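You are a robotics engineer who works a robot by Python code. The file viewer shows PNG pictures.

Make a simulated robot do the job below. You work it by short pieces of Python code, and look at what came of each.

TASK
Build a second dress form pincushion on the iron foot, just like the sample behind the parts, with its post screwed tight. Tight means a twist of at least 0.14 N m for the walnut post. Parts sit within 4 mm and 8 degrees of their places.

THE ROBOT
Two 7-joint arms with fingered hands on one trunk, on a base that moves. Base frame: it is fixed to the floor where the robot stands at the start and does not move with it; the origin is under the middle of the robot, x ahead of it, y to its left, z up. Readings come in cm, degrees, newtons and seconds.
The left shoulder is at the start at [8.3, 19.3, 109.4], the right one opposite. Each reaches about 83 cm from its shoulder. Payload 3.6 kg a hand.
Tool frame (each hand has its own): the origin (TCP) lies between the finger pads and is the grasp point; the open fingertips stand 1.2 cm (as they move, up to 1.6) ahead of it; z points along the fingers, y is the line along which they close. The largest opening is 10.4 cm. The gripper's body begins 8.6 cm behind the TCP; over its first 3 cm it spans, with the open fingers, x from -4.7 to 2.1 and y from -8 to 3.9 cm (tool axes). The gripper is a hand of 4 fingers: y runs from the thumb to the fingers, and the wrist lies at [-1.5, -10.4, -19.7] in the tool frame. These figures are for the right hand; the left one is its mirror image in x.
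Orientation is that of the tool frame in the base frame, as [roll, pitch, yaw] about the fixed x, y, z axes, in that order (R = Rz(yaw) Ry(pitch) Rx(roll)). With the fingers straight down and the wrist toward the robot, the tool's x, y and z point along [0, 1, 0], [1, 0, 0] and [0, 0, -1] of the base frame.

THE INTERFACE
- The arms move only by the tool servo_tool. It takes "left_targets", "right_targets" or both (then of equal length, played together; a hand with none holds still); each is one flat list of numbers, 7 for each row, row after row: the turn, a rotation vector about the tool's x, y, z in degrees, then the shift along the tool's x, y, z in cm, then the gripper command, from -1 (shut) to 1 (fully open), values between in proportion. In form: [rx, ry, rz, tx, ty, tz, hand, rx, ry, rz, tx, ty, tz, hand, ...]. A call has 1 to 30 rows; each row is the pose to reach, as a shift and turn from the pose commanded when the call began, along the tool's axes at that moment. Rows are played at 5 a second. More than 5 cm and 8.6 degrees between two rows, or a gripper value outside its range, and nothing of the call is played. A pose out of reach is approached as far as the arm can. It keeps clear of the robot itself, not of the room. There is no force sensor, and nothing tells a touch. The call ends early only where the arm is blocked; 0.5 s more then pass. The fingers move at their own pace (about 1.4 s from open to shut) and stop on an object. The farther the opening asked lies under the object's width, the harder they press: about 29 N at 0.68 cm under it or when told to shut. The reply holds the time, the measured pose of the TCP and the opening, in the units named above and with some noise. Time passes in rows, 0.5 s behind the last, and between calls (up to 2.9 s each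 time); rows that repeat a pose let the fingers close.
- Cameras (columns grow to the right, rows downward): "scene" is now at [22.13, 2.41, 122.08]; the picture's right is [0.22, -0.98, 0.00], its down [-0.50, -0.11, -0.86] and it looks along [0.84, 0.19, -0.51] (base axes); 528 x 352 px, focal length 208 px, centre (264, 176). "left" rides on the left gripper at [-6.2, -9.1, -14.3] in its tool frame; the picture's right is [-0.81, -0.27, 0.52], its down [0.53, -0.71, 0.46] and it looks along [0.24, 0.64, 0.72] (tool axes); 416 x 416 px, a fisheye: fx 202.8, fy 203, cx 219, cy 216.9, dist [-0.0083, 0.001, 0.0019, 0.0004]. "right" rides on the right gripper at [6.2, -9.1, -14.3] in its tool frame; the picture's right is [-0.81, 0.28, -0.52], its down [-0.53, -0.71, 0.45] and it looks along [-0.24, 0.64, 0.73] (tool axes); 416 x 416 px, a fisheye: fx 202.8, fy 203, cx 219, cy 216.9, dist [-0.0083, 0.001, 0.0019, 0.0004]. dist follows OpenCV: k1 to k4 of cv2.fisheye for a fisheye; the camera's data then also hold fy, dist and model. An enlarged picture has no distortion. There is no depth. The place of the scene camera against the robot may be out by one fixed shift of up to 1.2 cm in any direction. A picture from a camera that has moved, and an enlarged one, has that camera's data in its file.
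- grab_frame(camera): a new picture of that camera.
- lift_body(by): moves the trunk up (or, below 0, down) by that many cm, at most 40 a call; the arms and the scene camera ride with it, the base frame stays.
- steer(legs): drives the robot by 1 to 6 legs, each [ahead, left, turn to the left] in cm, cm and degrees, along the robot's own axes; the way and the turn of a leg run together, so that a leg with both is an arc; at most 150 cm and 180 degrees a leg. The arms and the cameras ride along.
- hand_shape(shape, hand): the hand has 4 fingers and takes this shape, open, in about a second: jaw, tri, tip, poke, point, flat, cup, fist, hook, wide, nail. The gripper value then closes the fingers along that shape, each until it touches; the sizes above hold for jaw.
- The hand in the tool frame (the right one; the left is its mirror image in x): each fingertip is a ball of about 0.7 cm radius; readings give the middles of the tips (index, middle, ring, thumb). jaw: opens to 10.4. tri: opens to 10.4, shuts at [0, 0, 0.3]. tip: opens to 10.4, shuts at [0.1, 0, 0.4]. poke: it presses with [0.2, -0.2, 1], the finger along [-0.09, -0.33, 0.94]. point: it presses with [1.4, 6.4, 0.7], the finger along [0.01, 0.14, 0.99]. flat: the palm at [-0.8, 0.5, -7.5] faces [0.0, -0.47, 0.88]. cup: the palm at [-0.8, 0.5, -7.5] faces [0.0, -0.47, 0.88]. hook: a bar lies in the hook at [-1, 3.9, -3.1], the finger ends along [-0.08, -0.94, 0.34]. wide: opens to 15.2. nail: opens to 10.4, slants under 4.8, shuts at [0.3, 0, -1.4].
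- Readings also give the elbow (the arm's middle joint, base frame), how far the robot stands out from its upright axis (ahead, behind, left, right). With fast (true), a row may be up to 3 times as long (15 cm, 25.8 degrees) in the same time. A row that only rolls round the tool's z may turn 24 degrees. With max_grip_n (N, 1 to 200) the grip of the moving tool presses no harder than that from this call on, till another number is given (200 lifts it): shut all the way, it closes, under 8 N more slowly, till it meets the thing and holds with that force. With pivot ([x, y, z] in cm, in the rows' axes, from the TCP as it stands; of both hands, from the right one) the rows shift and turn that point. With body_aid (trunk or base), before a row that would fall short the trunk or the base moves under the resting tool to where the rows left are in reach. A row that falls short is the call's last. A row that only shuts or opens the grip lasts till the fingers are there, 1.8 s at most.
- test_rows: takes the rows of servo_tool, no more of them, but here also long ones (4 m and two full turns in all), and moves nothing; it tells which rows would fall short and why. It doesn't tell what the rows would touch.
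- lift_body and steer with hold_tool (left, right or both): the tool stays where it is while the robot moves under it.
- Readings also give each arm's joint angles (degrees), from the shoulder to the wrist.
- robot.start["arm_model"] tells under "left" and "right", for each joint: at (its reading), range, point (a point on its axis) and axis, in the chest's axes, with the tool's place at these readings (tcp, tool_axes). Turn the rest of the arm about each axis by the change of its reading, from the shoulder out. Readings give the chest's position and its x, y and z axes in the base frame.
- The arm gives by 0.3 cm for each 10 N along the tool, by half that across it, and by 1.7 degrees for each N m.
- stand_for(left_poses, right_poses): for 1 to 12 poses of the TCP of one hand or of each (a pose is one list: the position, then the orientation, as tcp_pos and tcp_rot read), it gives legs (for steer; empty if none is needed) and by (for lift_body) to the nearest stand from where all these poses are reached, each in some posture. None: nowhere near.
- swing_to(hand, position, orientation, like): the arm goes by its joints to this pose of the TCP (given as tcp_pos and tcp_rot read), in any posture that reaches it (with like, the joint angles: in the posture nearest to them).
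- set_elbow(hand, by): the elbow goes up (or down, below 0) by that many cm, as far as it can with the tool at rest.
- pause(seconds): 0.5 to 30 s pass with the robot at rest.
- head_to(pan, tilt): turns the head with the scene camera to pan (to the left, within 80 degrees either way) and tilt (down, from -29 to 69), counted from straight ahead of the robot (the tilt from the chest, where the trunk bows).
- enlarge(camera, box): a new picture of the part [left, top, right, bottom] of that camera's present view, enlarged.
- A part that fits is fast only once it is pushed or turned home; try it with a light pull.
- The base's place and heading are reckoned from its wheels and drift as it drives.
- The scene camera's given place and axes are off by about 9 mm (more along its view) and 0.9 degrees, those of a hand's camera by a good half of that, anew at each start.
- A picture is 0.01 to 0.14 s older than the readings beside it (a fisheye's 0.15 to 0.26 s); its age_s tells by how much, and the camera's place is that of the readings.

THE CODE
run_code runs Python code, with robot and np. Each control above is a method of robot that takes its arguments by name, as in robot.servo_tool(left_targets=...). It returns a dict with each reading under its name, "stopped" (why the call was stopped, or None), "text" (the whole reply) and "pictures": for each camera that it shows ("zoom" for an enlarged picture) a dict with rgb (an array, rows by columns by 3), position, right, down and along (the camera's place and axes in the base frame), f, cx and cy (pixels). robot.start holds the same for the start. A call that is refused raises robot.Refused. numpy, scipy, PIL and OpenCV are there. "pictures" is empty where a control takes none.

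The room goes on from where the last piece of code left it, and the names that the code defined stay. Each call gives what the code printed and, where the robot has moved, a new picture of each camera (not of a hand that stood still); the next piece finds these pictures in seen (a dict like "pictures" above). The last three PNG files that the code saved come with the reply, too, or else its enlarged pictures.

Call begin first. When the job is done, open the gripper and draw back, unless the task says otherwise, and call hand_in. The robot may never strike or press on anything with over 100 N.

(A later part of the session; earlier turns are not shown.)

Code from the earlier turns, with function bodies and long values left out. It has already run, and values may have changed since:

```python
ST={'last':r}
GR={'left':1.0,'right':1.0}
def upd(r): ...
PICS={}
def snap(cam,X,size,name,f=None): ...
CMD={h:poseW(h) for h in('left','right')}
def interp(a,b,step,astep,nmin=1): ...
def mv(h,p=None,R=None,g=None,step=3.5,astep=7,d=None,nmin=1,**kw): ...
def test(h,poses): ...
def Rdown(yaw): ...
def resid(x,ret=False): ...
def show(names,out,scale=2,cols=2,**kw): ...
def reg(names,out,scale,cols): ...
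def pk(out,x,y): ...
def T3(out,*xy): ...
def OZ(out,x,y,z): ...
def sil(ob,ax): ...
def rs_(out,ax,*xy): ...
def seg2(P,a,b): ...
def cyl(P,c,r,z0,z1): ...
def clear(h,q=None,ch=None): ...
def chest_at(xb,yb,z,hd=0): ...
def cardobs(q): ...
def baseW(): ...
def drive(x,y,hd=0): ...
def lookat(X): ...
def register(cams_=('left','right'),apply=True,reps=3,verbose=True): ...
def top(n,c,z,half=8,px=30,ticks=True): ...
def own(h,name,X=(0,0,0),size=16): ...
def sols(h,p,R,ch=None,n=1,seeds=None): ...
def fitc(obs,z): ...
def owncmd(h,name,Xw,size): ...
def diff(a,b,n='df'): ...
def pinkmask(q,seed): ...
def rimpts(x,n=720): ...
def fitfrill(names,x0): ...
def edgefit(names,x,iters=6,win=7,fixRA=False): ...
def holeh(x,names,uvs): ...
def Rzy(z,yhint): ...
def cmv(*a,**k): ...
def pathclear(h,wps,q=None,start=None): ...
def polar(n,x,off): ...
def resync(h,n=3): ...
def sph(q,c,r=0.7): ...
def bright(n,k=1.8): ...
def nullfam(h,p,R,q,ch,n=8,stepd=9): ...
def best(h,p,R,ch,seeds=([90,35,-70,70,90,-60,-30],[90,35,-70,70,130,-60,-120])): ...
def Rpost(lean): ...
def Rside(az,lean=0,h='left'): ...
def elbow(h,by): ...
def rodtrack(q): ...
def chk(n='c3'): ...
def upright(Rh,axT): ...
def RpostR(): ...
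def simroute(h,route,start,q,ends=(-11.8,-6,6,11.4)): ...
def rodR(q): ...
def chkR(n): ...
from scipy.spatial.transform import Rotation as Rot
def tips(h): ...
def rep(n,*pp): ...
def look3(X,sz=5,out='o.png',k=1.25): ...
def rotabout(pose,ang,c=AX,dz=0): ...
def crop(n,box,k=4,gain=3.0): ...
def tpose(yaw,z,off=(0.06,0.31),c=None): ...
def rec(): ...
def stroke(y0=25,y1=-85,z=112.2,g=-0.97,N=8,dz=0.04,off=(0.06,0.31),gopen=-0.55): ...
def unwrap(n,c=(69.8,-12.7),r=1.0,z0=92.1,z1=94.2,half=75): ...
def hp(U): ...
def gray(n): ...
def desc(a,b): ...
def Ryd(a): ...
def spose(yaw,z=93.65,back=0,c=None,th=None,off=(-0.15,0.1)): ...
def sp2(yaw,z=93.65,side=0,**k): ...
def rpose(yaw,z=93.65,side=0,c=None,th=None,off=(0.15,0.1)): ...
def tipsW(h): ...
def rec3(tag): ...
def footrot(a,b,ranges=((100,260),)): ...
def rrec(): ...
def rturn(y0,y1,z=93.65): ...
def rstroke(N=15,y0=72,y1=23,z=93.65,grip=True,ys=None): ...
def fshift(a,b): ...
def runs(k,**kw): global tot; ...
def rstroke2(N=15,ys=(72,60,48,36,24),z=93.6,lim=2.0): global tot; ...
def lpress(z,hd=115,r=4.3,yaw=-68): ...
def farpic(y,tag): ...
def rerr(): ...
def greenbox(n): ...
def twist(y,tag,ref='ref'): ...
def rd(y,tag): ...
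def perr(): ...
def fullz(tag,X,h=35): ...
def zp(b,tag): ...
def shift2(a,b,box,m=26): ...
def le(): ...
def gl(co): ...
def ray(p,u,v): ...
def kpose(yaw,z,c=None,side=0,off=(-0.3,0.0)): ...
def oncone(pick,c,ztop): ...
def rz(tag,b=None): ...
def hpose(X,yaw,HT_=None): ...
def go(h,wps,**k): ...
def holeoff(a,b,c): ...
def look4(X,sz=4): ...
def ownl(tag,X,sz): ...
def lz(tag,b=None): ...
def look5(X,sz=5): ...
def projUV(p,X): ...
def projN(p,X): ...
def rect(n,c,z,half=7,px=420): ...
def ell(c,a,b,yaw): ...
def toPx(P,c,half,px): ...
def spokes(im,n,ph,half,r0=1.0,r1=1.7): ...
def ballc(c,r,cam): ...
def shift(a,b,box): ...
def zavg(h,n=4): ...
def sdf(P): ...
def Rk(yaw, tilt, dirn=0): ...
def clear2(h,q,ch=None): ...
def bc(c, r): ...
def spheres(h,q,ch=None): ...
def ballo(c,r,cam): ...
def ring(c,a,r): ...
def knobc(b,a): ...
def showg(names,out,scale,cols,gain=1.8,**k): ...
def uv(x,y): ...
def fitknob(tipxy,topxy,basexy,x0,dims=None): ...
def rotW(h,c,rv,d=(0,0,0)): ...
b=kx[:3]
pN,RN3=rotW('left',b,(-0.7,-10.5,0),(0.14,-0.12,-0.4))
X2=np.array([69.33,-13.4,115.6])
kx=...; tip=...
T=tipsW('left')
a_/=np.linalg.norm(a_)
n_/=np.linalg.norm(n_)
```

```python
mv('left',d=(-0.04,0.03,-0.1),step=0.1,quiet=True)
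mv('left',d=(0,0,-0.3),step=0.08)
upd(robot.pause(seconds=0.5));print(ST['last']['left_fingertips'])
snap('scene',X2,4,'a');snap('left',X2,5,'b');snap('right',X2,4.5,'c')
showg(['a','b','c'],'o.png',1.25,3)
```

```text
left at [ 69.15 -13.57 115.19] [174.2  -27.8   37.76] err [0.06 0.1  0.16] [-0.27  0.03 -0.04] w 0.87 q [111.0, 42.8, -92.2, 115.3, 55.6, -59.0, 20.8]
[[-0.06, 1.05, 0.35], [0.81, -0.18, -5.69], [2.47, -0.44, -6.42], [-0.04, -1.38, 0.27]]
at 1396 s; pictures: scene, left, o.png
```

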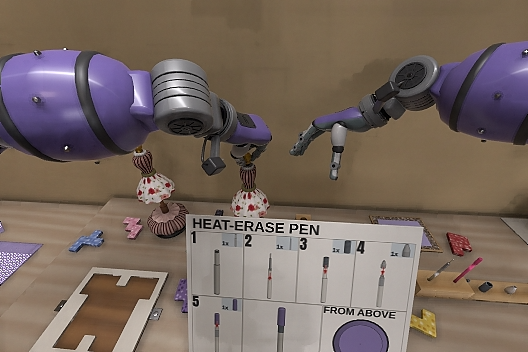

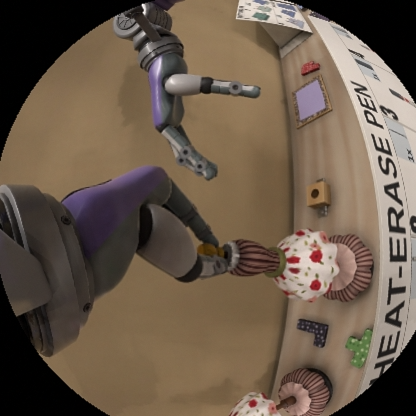

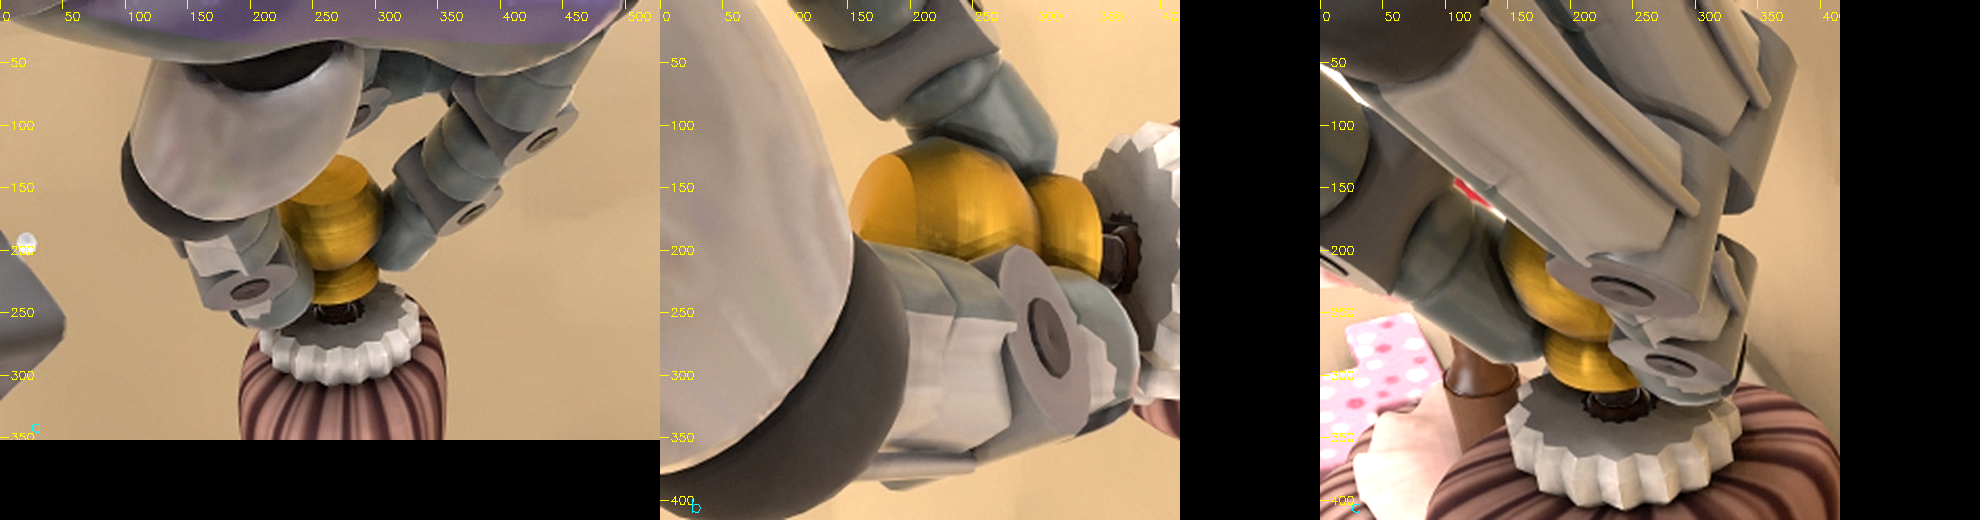

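```python
mv('left',d=(0,0,-0.4),step=0.1)
upd(robot.pause(seconds=0.5));print(ST['last']['left_fingertips'])
X3=np.array([69.33,-13.4,114.6])
snap('scene',X2,4,'a');snap('left',X3,5,'b');snap('right',X2,4.5,'c')
showg(['a','b','c'],'o.png',1.25,3)
```

```text
left at [ 69.04 -13.46 114.65] [174.2  -27.8   37.76] err [-0.04  0.21  0.02] [-0.27  0.03 -0.04] w 1.24 q [110.5, 42.8, -92.4, 115.5, 54.9, -58.8, 21.2]
[[-0.06, 1.05, 0.35], [0.81, -0.18, -5.69], [2.47, -0.44, -6.42], [0.02, -1.36, 0.19]]
at 1398 s; pictures: scene, left, o.png
```

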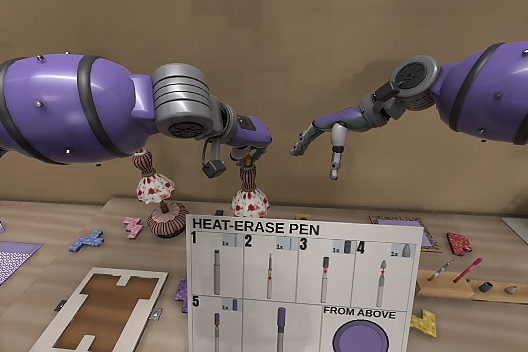

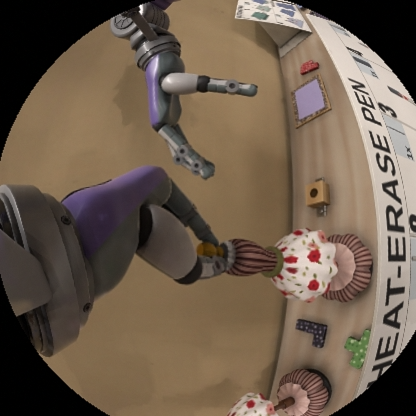

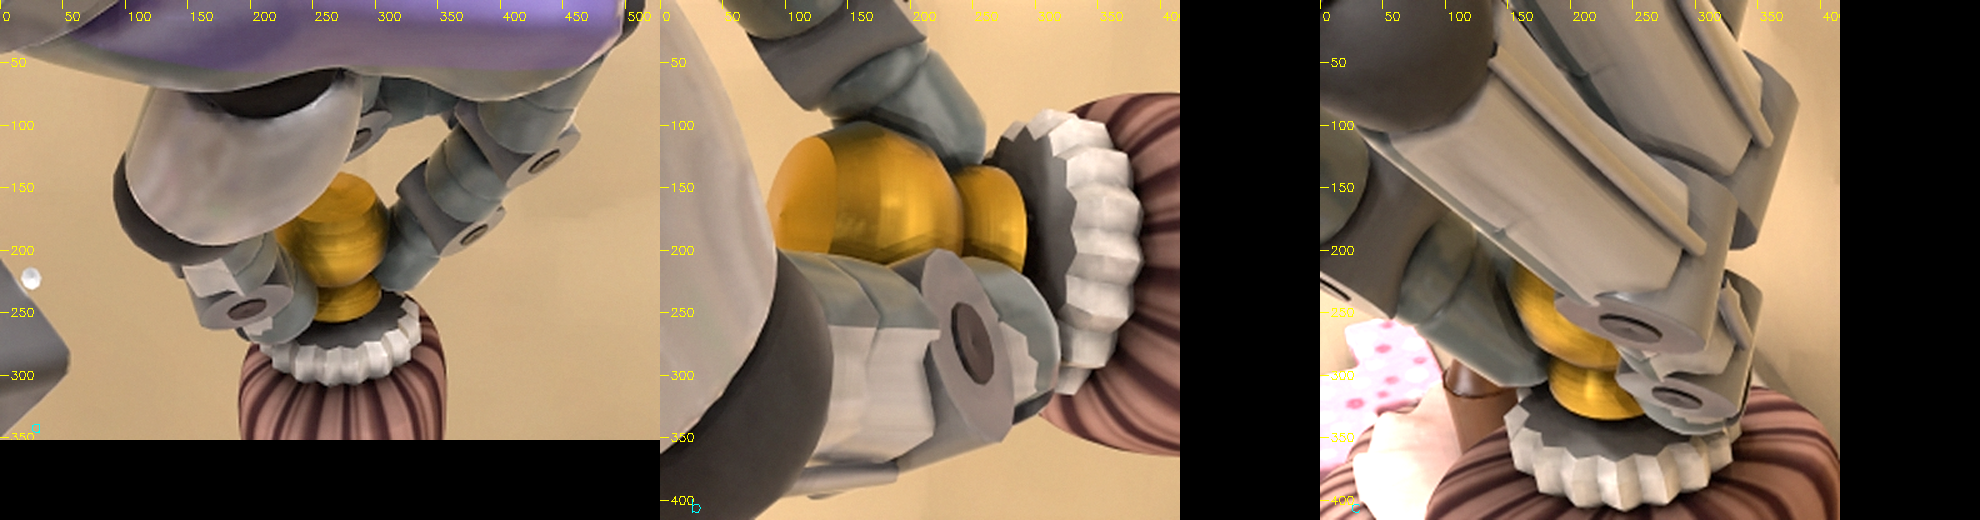

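```python
mv('left',d=(0,0,0.08),step=0.1,quiet=True)
mv('left',g=-0.25,nmin=6)
upd(robot.pause(seconds=0.6));print(ST['last']['left_fingertips'])
snap('scene',X2,4,'a0');snap('left',X3,5,'b0');snap('right',X2,4.5,'c0')
mv('left',d=(-0.5,0,4.5),step=0.8)
upd(robot.pause(seconds=0.5))
snap('scene',X2,4,'a');snap('left',X3,6,'b');snap('right',X2,4.5,'c')
showg(['a','b','c','a0','b0','c0'],'o.png',1.25,3,gain=1.5)
```

```text
left at [ 69.04 -13.48 114.64] [174.2  -27.8   37.76] err [-0.04  0.2  -0.07] [-0.27  0.03 -0.04] w 3.68 q [110.5, 42.8, -92.4, 115.5, 54.9, -58.8, 21.2]
[[0.06, 2.7, 0.34], [0.91, -0.34, -4.7], [2.5, -0.72, -5.7], [0.03, -2.67, 0.25]]
left at [ 68.66 -13.61 119.4 ] [174.2  -27.8   37.76] err [0.08 0.06 0.19] [-0.27  0.03 -0.04] w 3.68 q [115.0, 42.7, -89.0, 115.1, 62.1, -62.4, 18.2]
at 1404 s; pictures: scene, left, o.png
```

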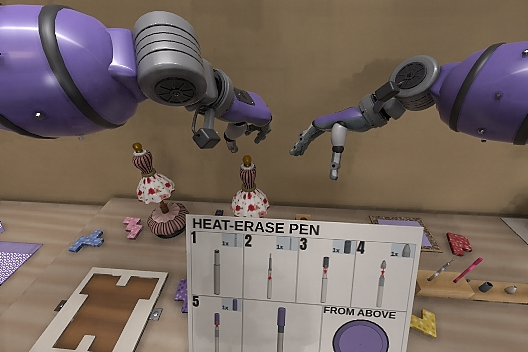

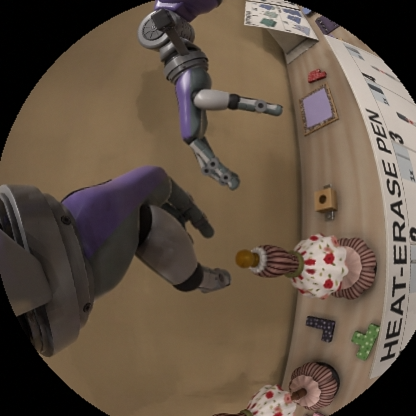

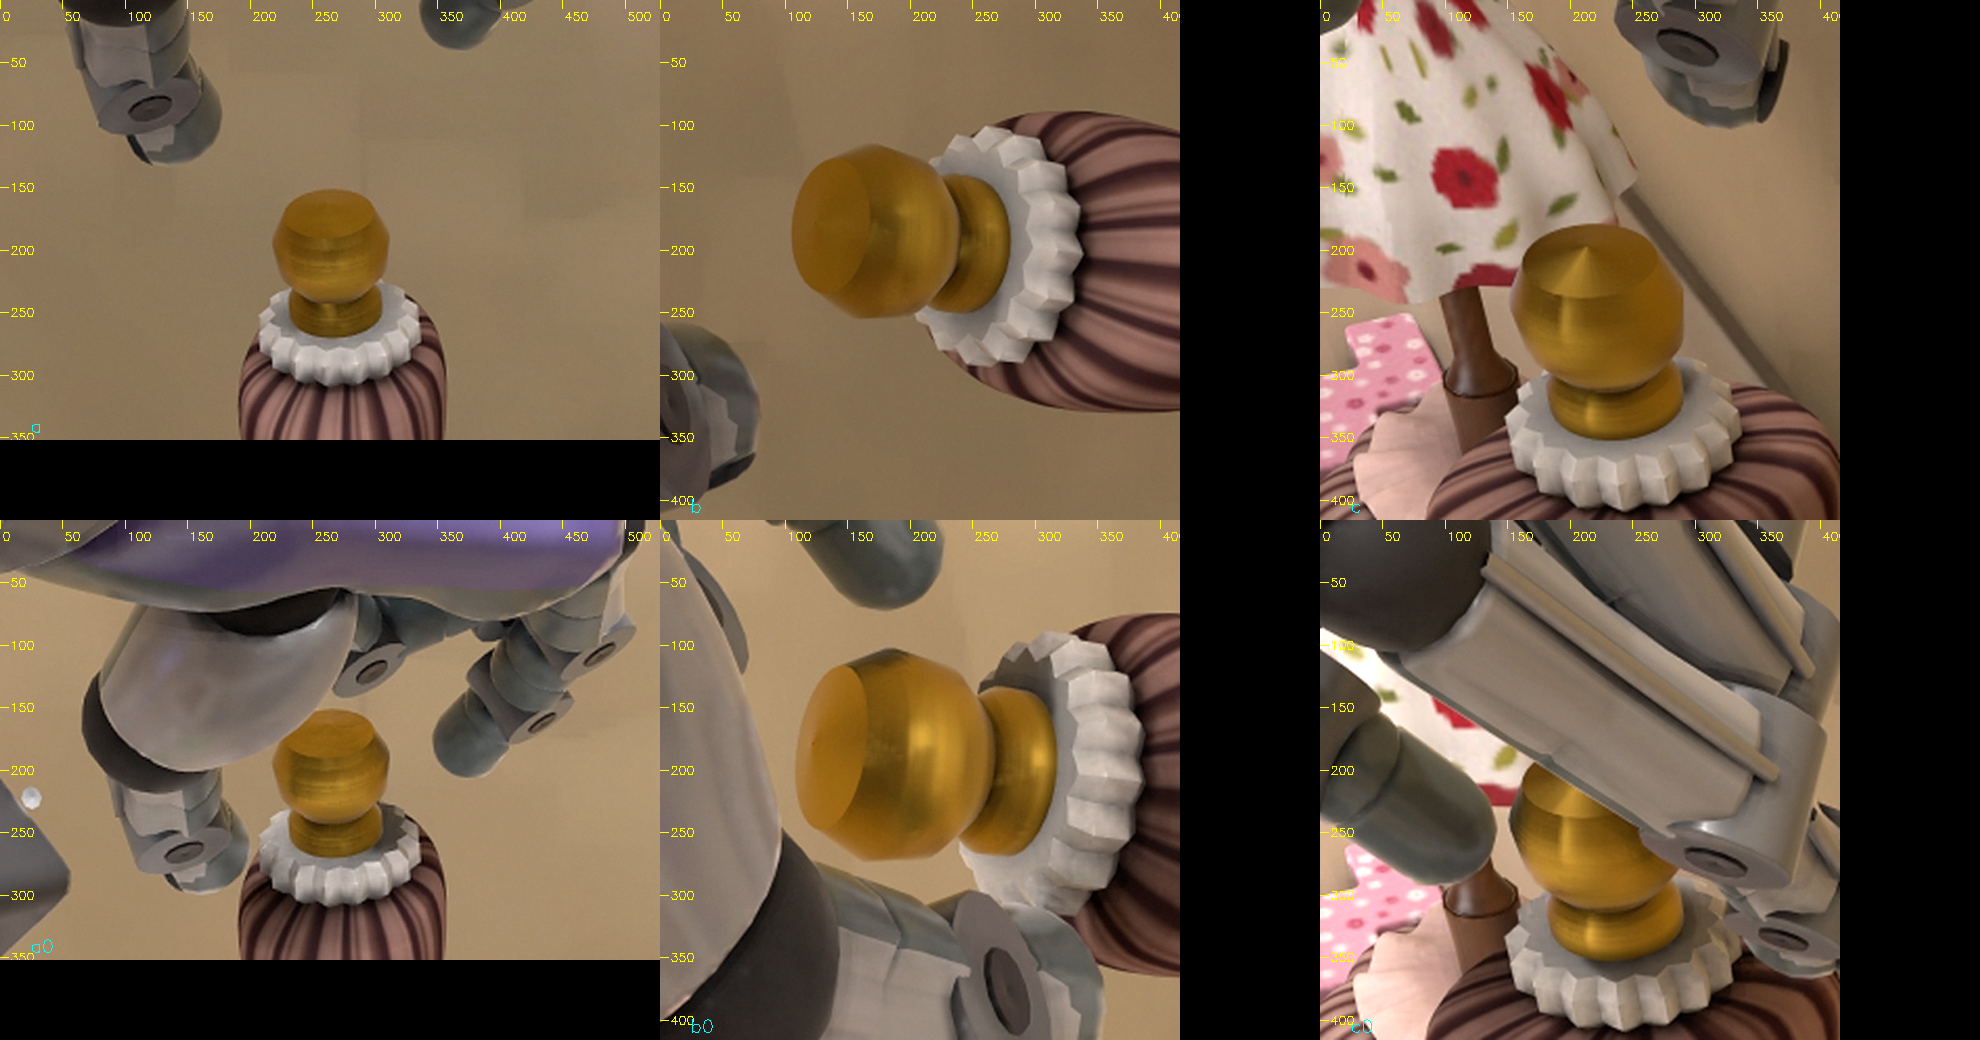

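```python
pM,RM=CMD['left'][0].copy(),CMD['left'][1].copy()
dS=np.array([73.4,14.5,0])-np.array([69.33,-13.4,0])
snap('left',np.array([69.33,-13.4,113.8]),7,'m1');snap('left',np.array([69.33,-13.4,107]),20,'m2')
go('left',[(pM+[0,0,3],RM),(pM+dS+[0,0,3],RM),(pM+dS,RM)],step=3)
upd(robot.pause(seconds=0.6))
snap('left',np.array([73.4,14.5,113.8]),7,'s1');snap('left',np.array([73.4,14.5,107]),20,'s2')
showg(['m1','s1','m2','s2'],'o.png',1.6,2,gain=1.4)
```

```text
left at [ 68.68 -13.48 122.43] [174.2  -27.8   37.76] err [0.09 0.19 0.22] [-0.27  0.03 -0.04] w 3.68 q [119.2, 42.1, -88.4, 113.2, 67.3, -63.6, 16.0] clear (9.5, 'hand', 'build')
left at [ 72.69  14.48 122.33] [174.2  -27.8   37.66] err [0.03 0.25 0.12] [-0.27  0.03 -0.14] w 3.68 q [114.8, 70.4, -84.9, 92.2, 97.1, -56.0, -41.2] clear (7.5, 'hand', 'sample')
left at [ 72.73  14.45 119.22] [174.2  -27.8   37.66] err [0.08 0.23 0.01] [-0.27  0.03 -0.14] w 3.68 q [111.3, 71.6, -85.7, 94.0, 95.6, -51.9, -40.9] clear (4.9, 'hand', 'sample')
at 1410 s; pictures: scene, left, o.png
```

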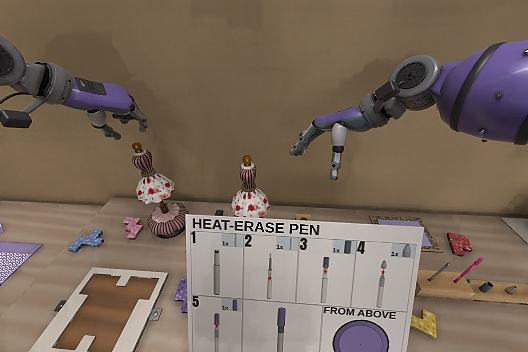

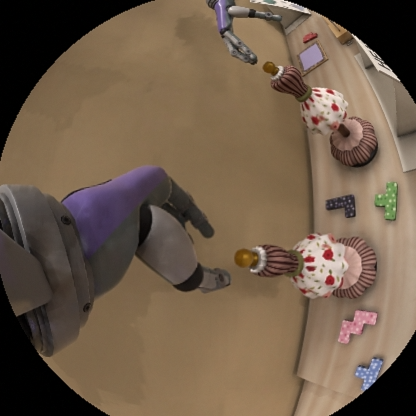

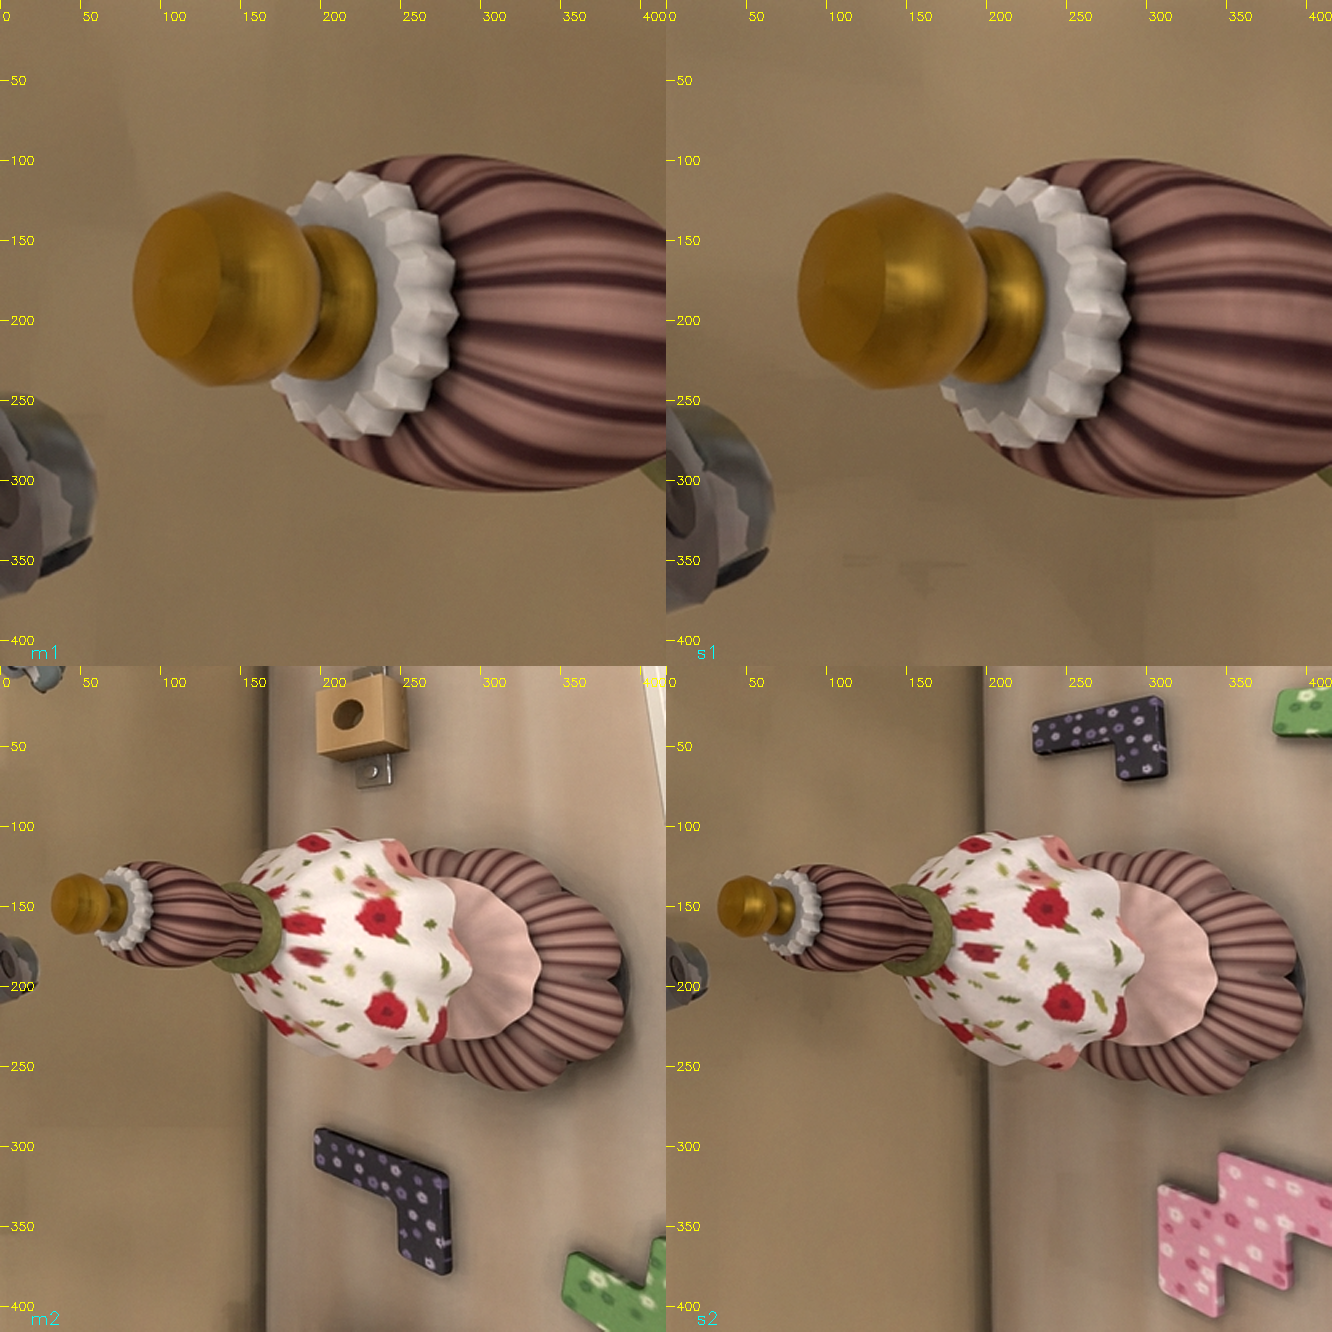

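```python
RP=Rdown(-60)
go('left',[(pM+dS+[0,0,4],RM),(np.array([67,-4,124.]),RP)],step=3)
upd(robot.hand_shape(shape='poke',hand='left'));GR['left']=1
upd(robot.pause(seconds=0.5));print(ST['last']['left_fingertips'])
ti=np.array(ST['last']['left_fingertips'][0])
tgt=np.array([69.33,-13.4,116.3+0.7+1.5])-RP@ti
go('left',[(tgt+[0,0,2],RP),(tgt,RP)],step=2)
upd(robot.pause(seconds=0.6))
X=np.array([69.33,-13.4,116.8])
snap('scene',X,6,'a');snap('left',X,7,'b');snap('right',X,7,'c')
showg(['a','b','c'],'o.png',1.25,3,gain=1.5,marks=[tipsW('left')[0]])
```

```text
left at [ 72.82  14.44 123.18] [174.2  -27.8   37.66] err [ 0.17  0.22 -0.03] [-0.27  0.03 -0.14] w 3.68 q [114.5, 69.7, -82.7, 91.3, 96.9, -57.9, -41.1] clear (8.4, 'hand', 'sample')
left at [ 67.13  -3.9  124.26] [-179.9    -0.2    29.86] err [0.13 0.1  0.26] [ 0.19 -0.12 -0.14] w 3.68 q [118.0, 50.9, -83.0, 90.1, 111.1, -73.0, -18.7] clear (12.6, 'hand', 'wall')
[[-0.36, -0.01, 0.31], [0.84, -0.32, -4.74], [2.48, -0.7, -5.55], [-0.6, -0.26, -4.13]]
left at [ 69.87 -13.08 120.84] [-179.8    -0.3    29.86] err [0.22 0.15 0.03] [ 0.32 -0.16 -0.14] w 0.0 q [117.2, 38.3, -87.8, 86.7, 106.7, -64.8, -11.4] clear (8.5, 'hand', 'build')
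left at [ 69.71 -13.02 118.87] [-179.9    -0.3    29.86] err [0.07 0.21 0.06] [ 0.24 -0.21 -0.14] w 0.0 q [115.2, 39.0, -88.2, 88.4, 105.0, -62.7, -11.0] clear (6.7, 'hand', 'build')
at 1420 s; pictures: scene, left, o.png
```

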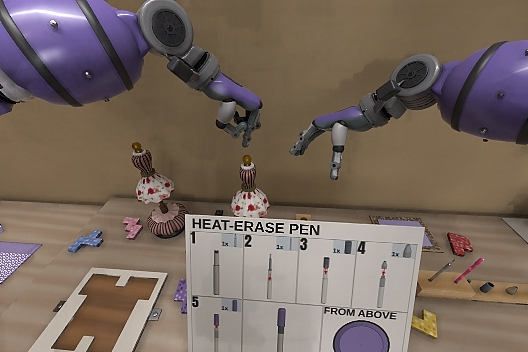

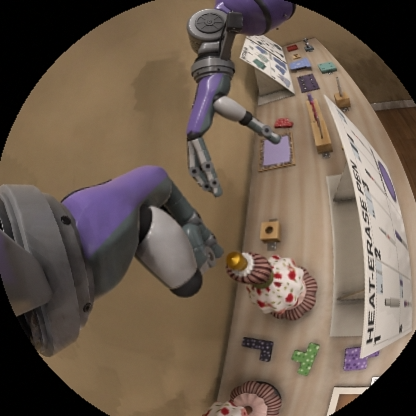

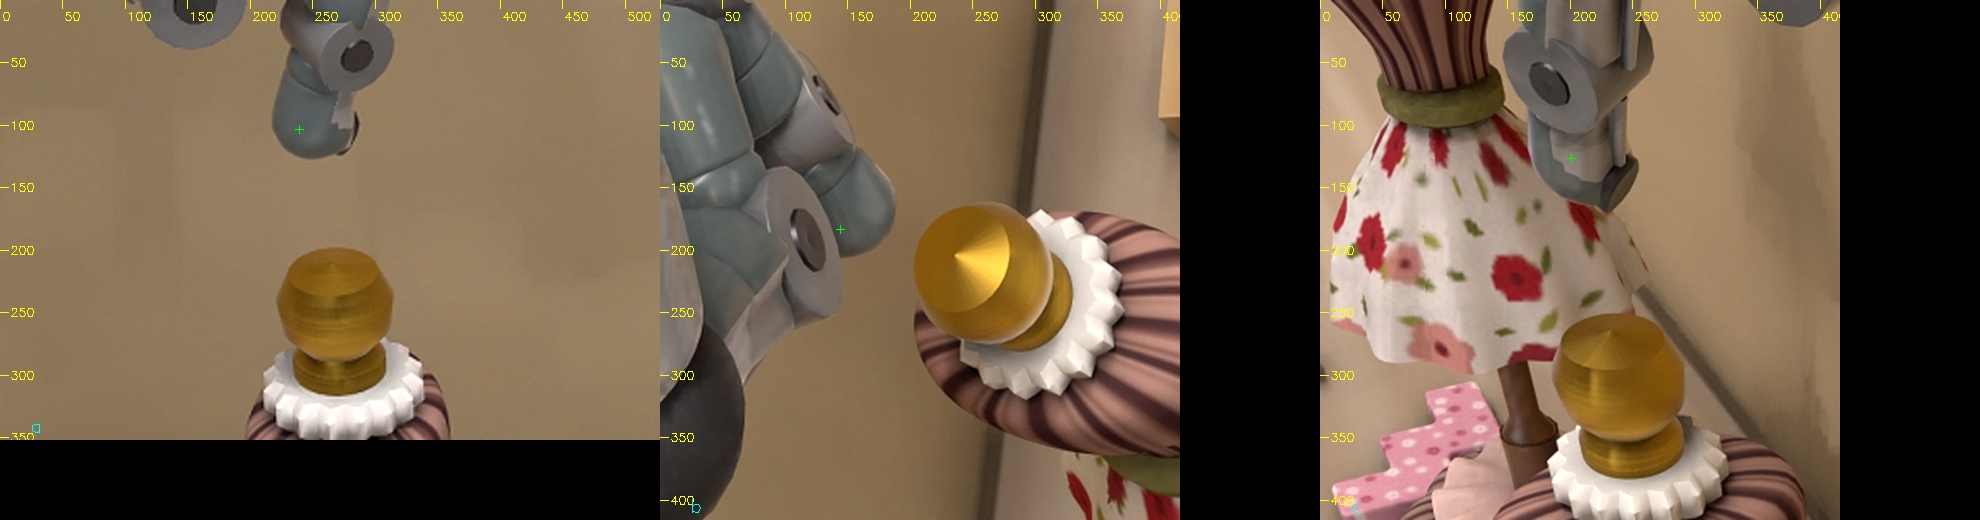

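```python
ap=rep('apex',(333,262),(956,255),(1610,331))
ft=rep('tip ball',(313,118),(850,210),(1580,158))
d=ap-ft;print(d)
mv('left',d=(d[0],d[1],d[2]+0.7+0.35),step=0.5)
upd(robot.pause(seconds=0.6))
X=np.array([69.33,-13.4,115.8])
snap('scene',X,6,'a');snap('left',X,7,'b');snap('right',X,7,'c')
showg(['a','b','c'],'o.png',1.25,3,gain=1.5,marks=[ap,ap+[0,0,1.0]])
for n in 'abc':PICS[n+'P']=PICS[n]
```

```text
apex [ 69.21 -13.47 116.01] [0.04 0.11 0.08]
tip ball [ 69.32 -13.26 118.74] [0.09 0.14 0.07]
[-0.11 -0.2  -2.73]
left at [ 69.64 -13.29 117.33] [-179.9    -0.3    29.86] err [0.1  0.15 0.2 ] [ 0.24 -0.21 -0.14] w 0.0 q [113.5, 39.3, -88.7, 89.6, 103.5, -61.0, -10.5]
at 1421 s; pictures: scene, left, o.png
```

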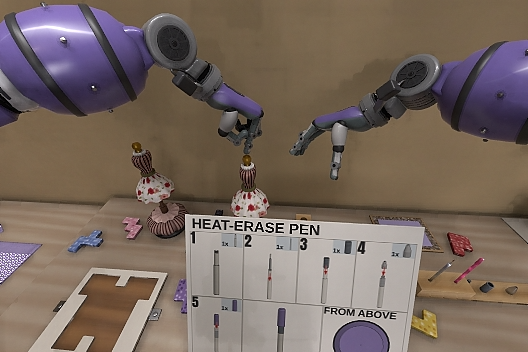

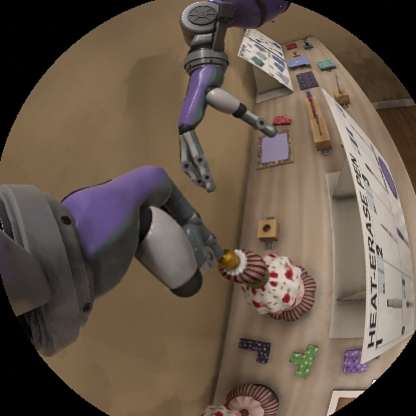

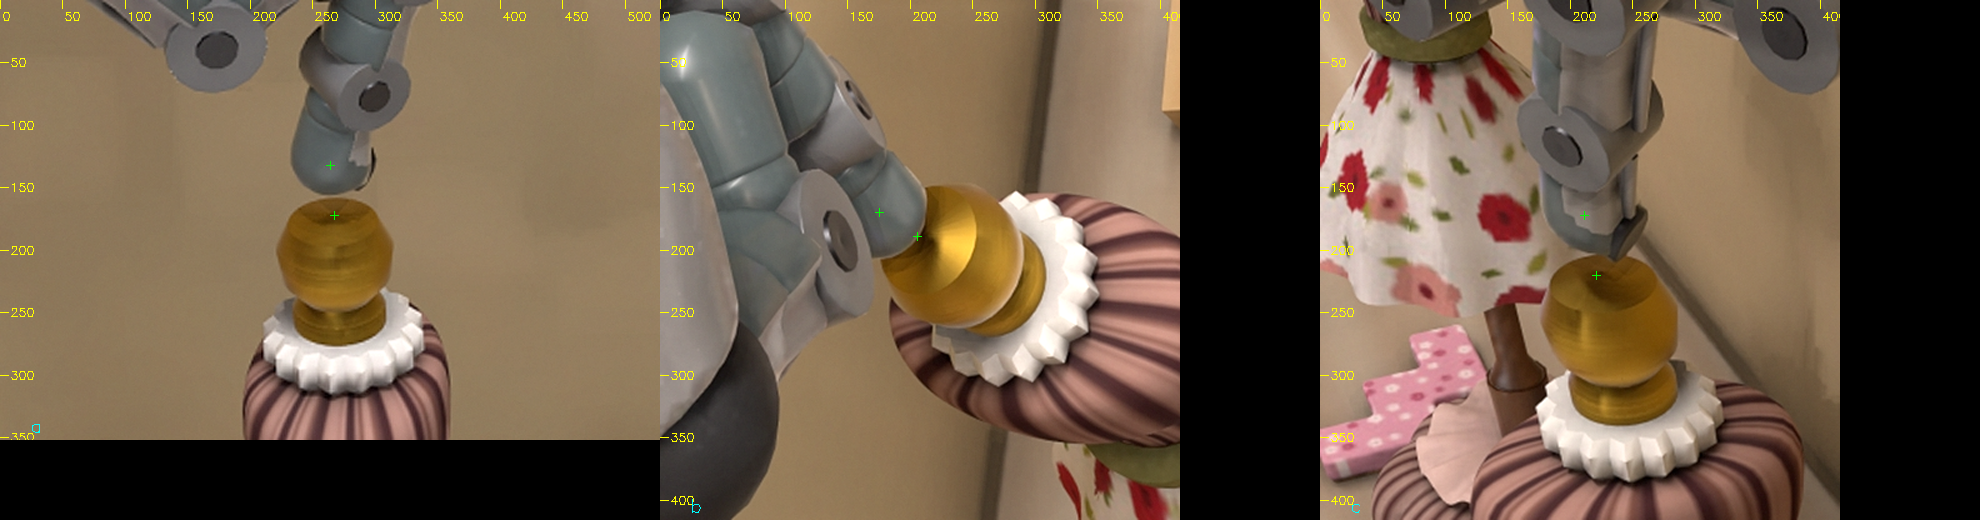

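```python
p0=CMD['left'][0].copy()
bxc=(175,300,330,390)
for dz in (0.45,0.65,0.85,1.05,1.2):
    mv('left',p0-[0,0,dz],step=0.15,quiet=True);upd(robot.pause(seconds=0.5))
    pz=zavg('left',3);e=pz-CMD['left'][0]
    snap('right',X,7,'c');s=shift('cP','c',(190,335,320,385));sk=shift('cP','c',(200,285,280,335))
    print(dz,e,ST['last']['left_fingertips'][0],'collar shift',s,'knob',sk)
    if e[2]>0.48 or abs(s[0])>6: break
snap('scene',X,6,'a');snap('left',X,7,'b')
showg(['a','b','c'],'o.png',1.25,3,gain=1.5,marks=[ap])
```

```text
0.45 [0.11 0.12 0.35] [-0.17, 0.0, 0.27] collar shift (1.0, -1.5, 0.997) knob (0.5, -4.5, 0.936)
0.65 [-0.02  0.01  0.4 ] [-0.36, -0.15, 0.2] collar shift (-0.75, 2.25, 0.99) knob (-2.5, -1.75, 0.924)
0.85 [-0.06  0.04  0.66] [-0.24, -0.1, 0.29] collar shift (-5.75, 5.75, 0.986) knob (-7.75, 1.25, 0.918)
at 1426 s; pictures: scene, left, o.png
```

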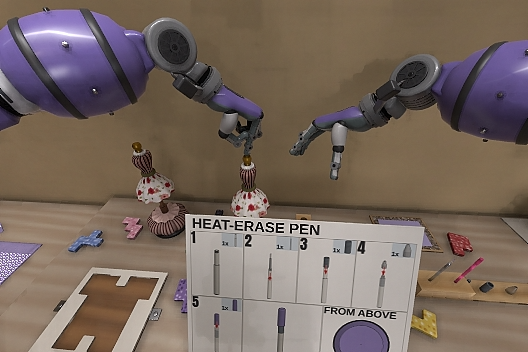

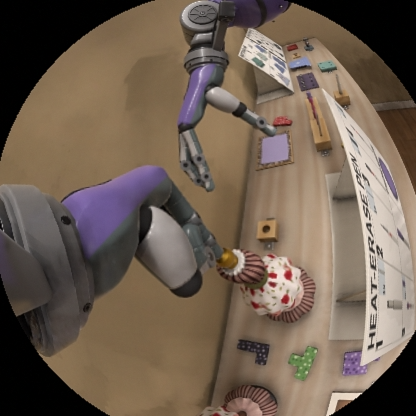

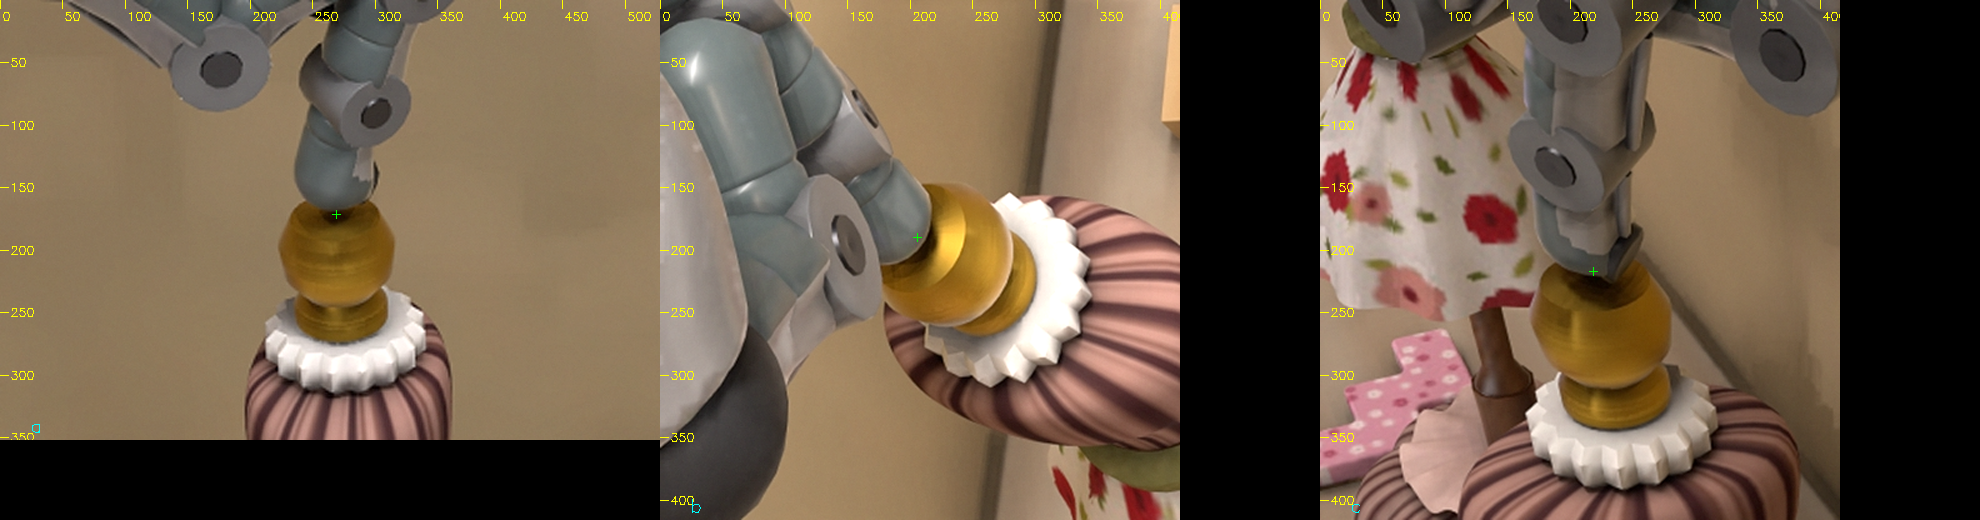

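```python
mv('left',p0,step=0.2,quiet=True)
upd(robot.pause(seconds=0.6))
snap('scene',X,6,'a');snap('left',X,7,'b');snap('right',X,7,'c')
mv('left',p0+[0,0,5],step=1.5)
showg(['aP','bP','cP','a','b','c'],'o.png',1.25,3,gain=1.5,marks=[ap])
```

```text
left at [ 69.41 -13.2  122.25] [180.     0.1   29.86] err [-0.13  0.23  0.12] [-0.05  0.09 -0.14] w 0.0 q [117.0, 37.7, -86.0, 86.0, 106.8, -66.5, -10.9]
at 1429 s; pictures: scene, left, o.png
```

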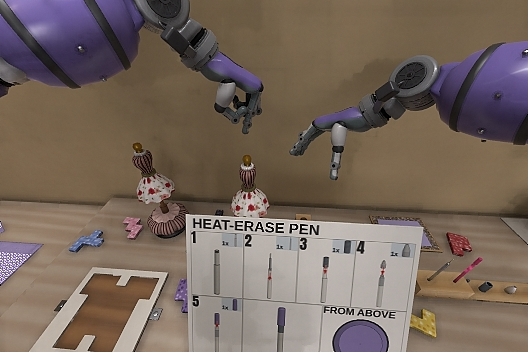

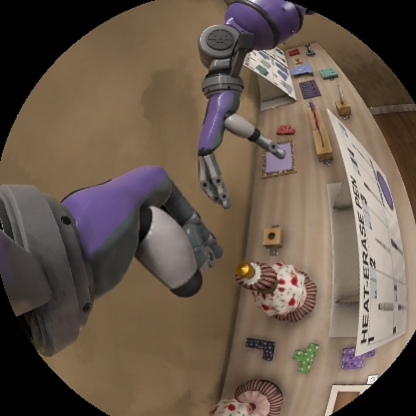

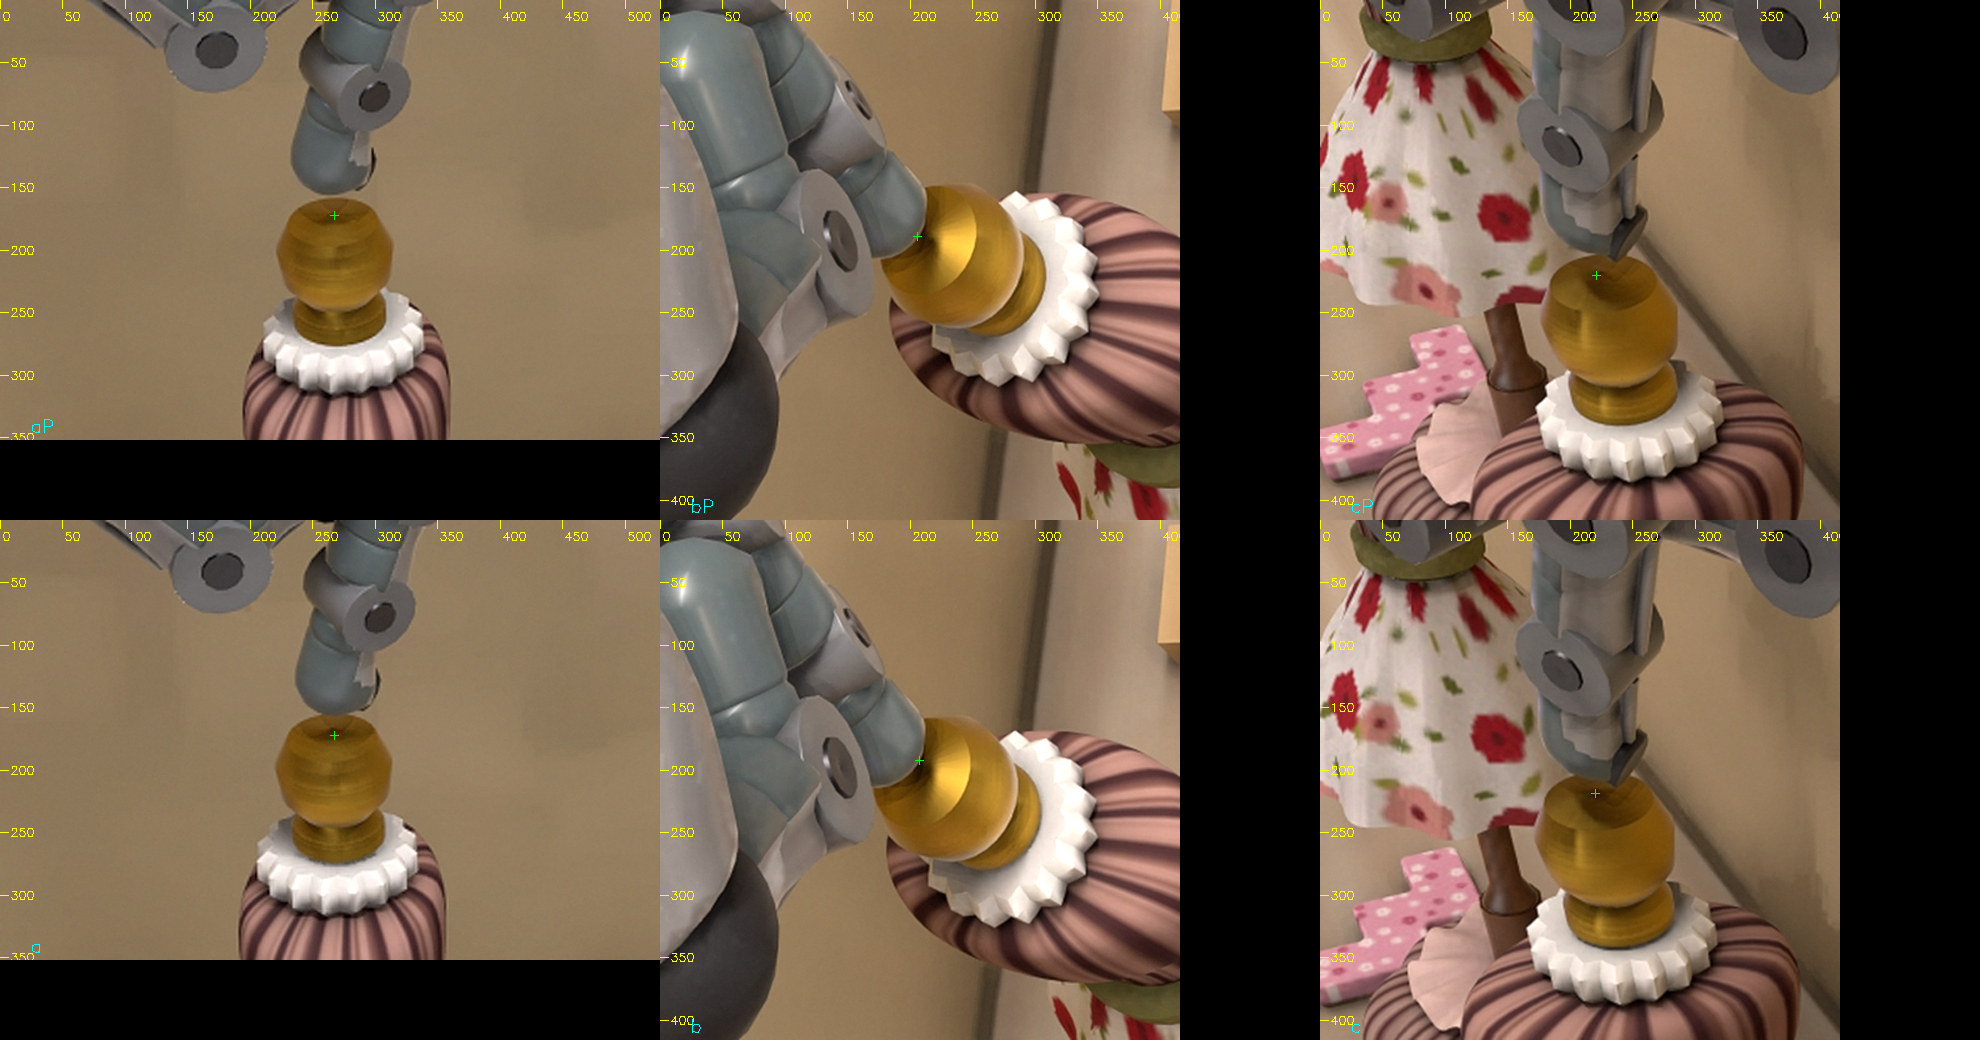

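```python
go('left',[(np.array([69.3,-13.4,123.5]),RP)])
upd(robot.hand_shape(shape='tri',hand='left'));GR['left']=1
mv('left',g=-0.3,nmin=5)
kc=np.array([69.33,-13.42,115.25])
tp=kc-RP@np.array([0,-0.1,0.38])-[0.05,0.15,0.12]
mv('left',tp+[0,0,2.5],step=1.5);mv('left',tp,step=0.6)
upd(robot.pause(seconds=0.6))
X=np.array([69.33,-13.4,115.0]);T=tipsW('left')
snap('scene',X,7,'a');snap('left',X,7,'b');snap('right',X,7,'c')
showg(['a','b','c'],'o.png',1.25,3,gain=1.5,marks=[kc,T[0],T[1],T[3]])
for n in 'abc':PICS[n+'Q']=PICS[n]
print(T)
```

```text
left at [ 69.37 -13.25 123.66] [180.     0.1   29.86] err [0.07 0.15 0.16] [-0.05  0.09 -0.14] w 0.0 q [118.0, 37.4, -85.2, 85.2, 107.5, -68.1, -10.8] clear (10.4, 'hand', 'wall')
left at [ 69.36 -13.24 123.65] [180.     0.1   29.86] err [0.06 0.16 0.15] [-0.05  0.09 -0.14] w 3.79 q [118.0, 37.4, -85.2, 85.2, 107.5, -68.1, -10.8]
left at [ 69.43 -13.51 118.12] [180.     0.1   29.86] err [0.1  0.15 0.11] [-0.05  0.09 -0.14] w 3.79 q [113.2, 38.9, -88.1, 89.0, 104.0, -61.8, -10.3]
left at [ 69.4  -13.53 115.54] [180.     0.1   29.86] err [0.07 0.13 0.03] [-0.05  0.09 -0.14] w 3.79 q [110.5, 39.4, -88.8, 90.4, 101.8, -59.3, -10.1]
[array([ 69.89, -16.17, 115.18]), array([ 71.42, -15.37, 115.14]), array([ 71.2 , -11.69, 121.1 ]), array([ 68.11, -11.28, 115.26])]
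at 1437 s; pictures: scene, left, o.png
```

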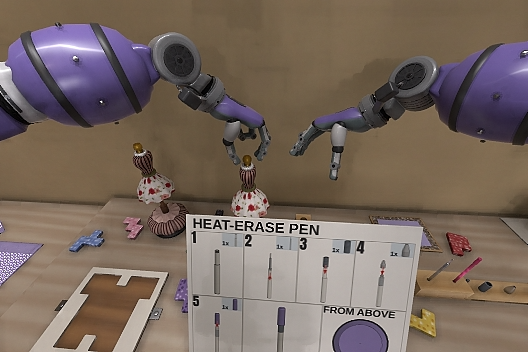

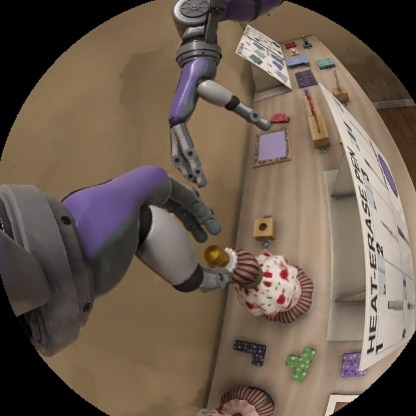

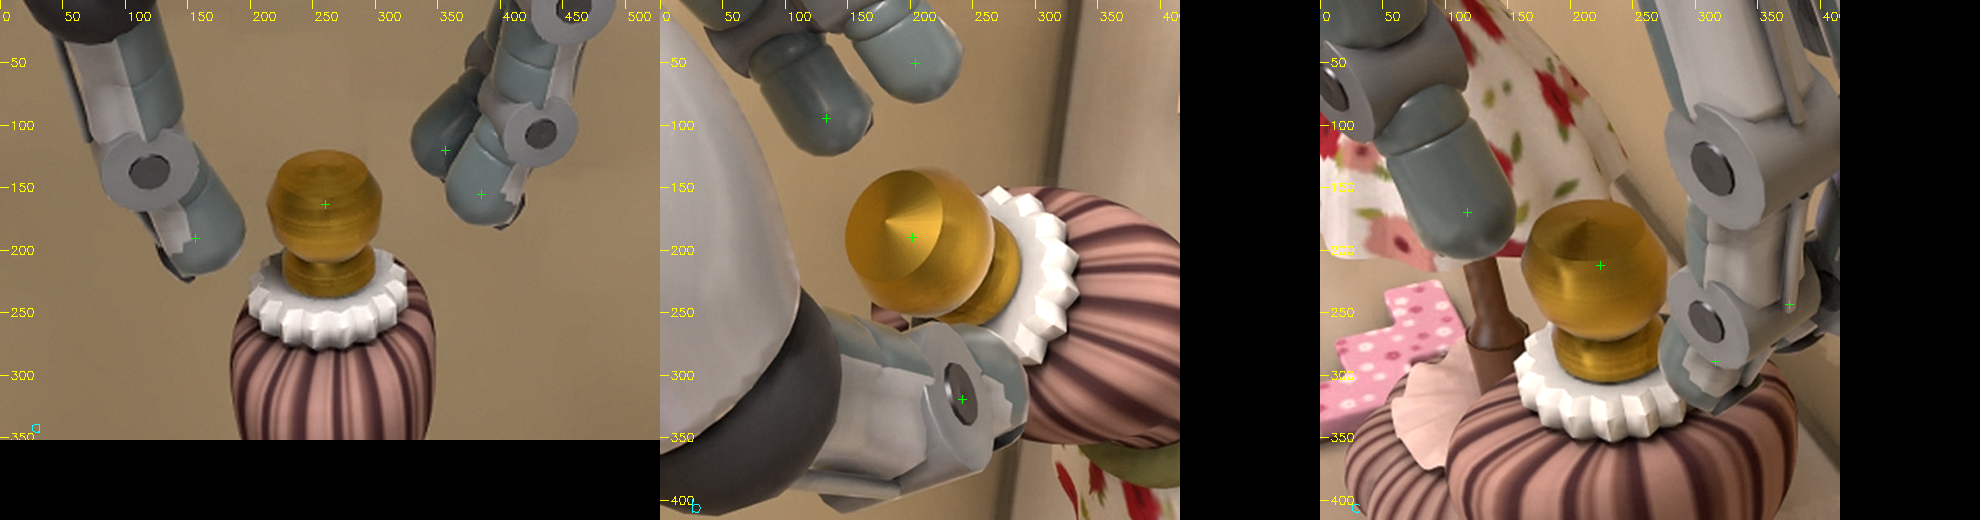

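```python
mv('left',d=(-0.11,0.19,0),quiet=True)
mv('left',g=-1,nmin=10,max_grip_n=2)
upd(robot.pause(seconds=0.6));tips('left')
snap('scene',X,7,'a1');snap('right',X,7,'c1')
mv('left',d=(0,0,0.4),step=0.1)
upd(robot.pause(seconds=0.6));tips('left')
snap('scene',X,7,'a2');snap('right',X,7,'c2');snap('left',X,7,'b2')
showg(['aQ','a1','a2','cQ','c1','c2'],'o.png',1.25,3,gain=1.5,marks=[kc,kc-[0,0,2]])
```

```text
left at [ 69.24 -13.44 115.63] [180.     0.1   29.86] err [0.02 0.03 0.12] [-0.05  0.09 -0.14] w 1.71 q [110.4, 39.8, -88.7, 90.8, 101.8, -59.3, -10.1]
left tips [[-0.76, 1.44, 0.32], [0.92, 1.49, 0.36], [0.11, -1.64, 0.26]] w 1.71 circ [0.12 0.03] 1.67
left at [ 69.37 -13.28 116.01] [180.     0.1   29.86] err [0.15 0.19 0.1 ] [-0.05  0.09 -0.14] w 1.51 q [110.7, 39.6, -88.4, 90.5, 102.1, -59.8, -10.1]
left tips [[-0.87, 1.16, 0.38], [0.92, 1.33, 0.46], [0.09, -1.67, 0.33]] w 1.35 circ [ 0.15 -0.07] 1.6
at 1443 s; pictures: scene, left, o.png
```

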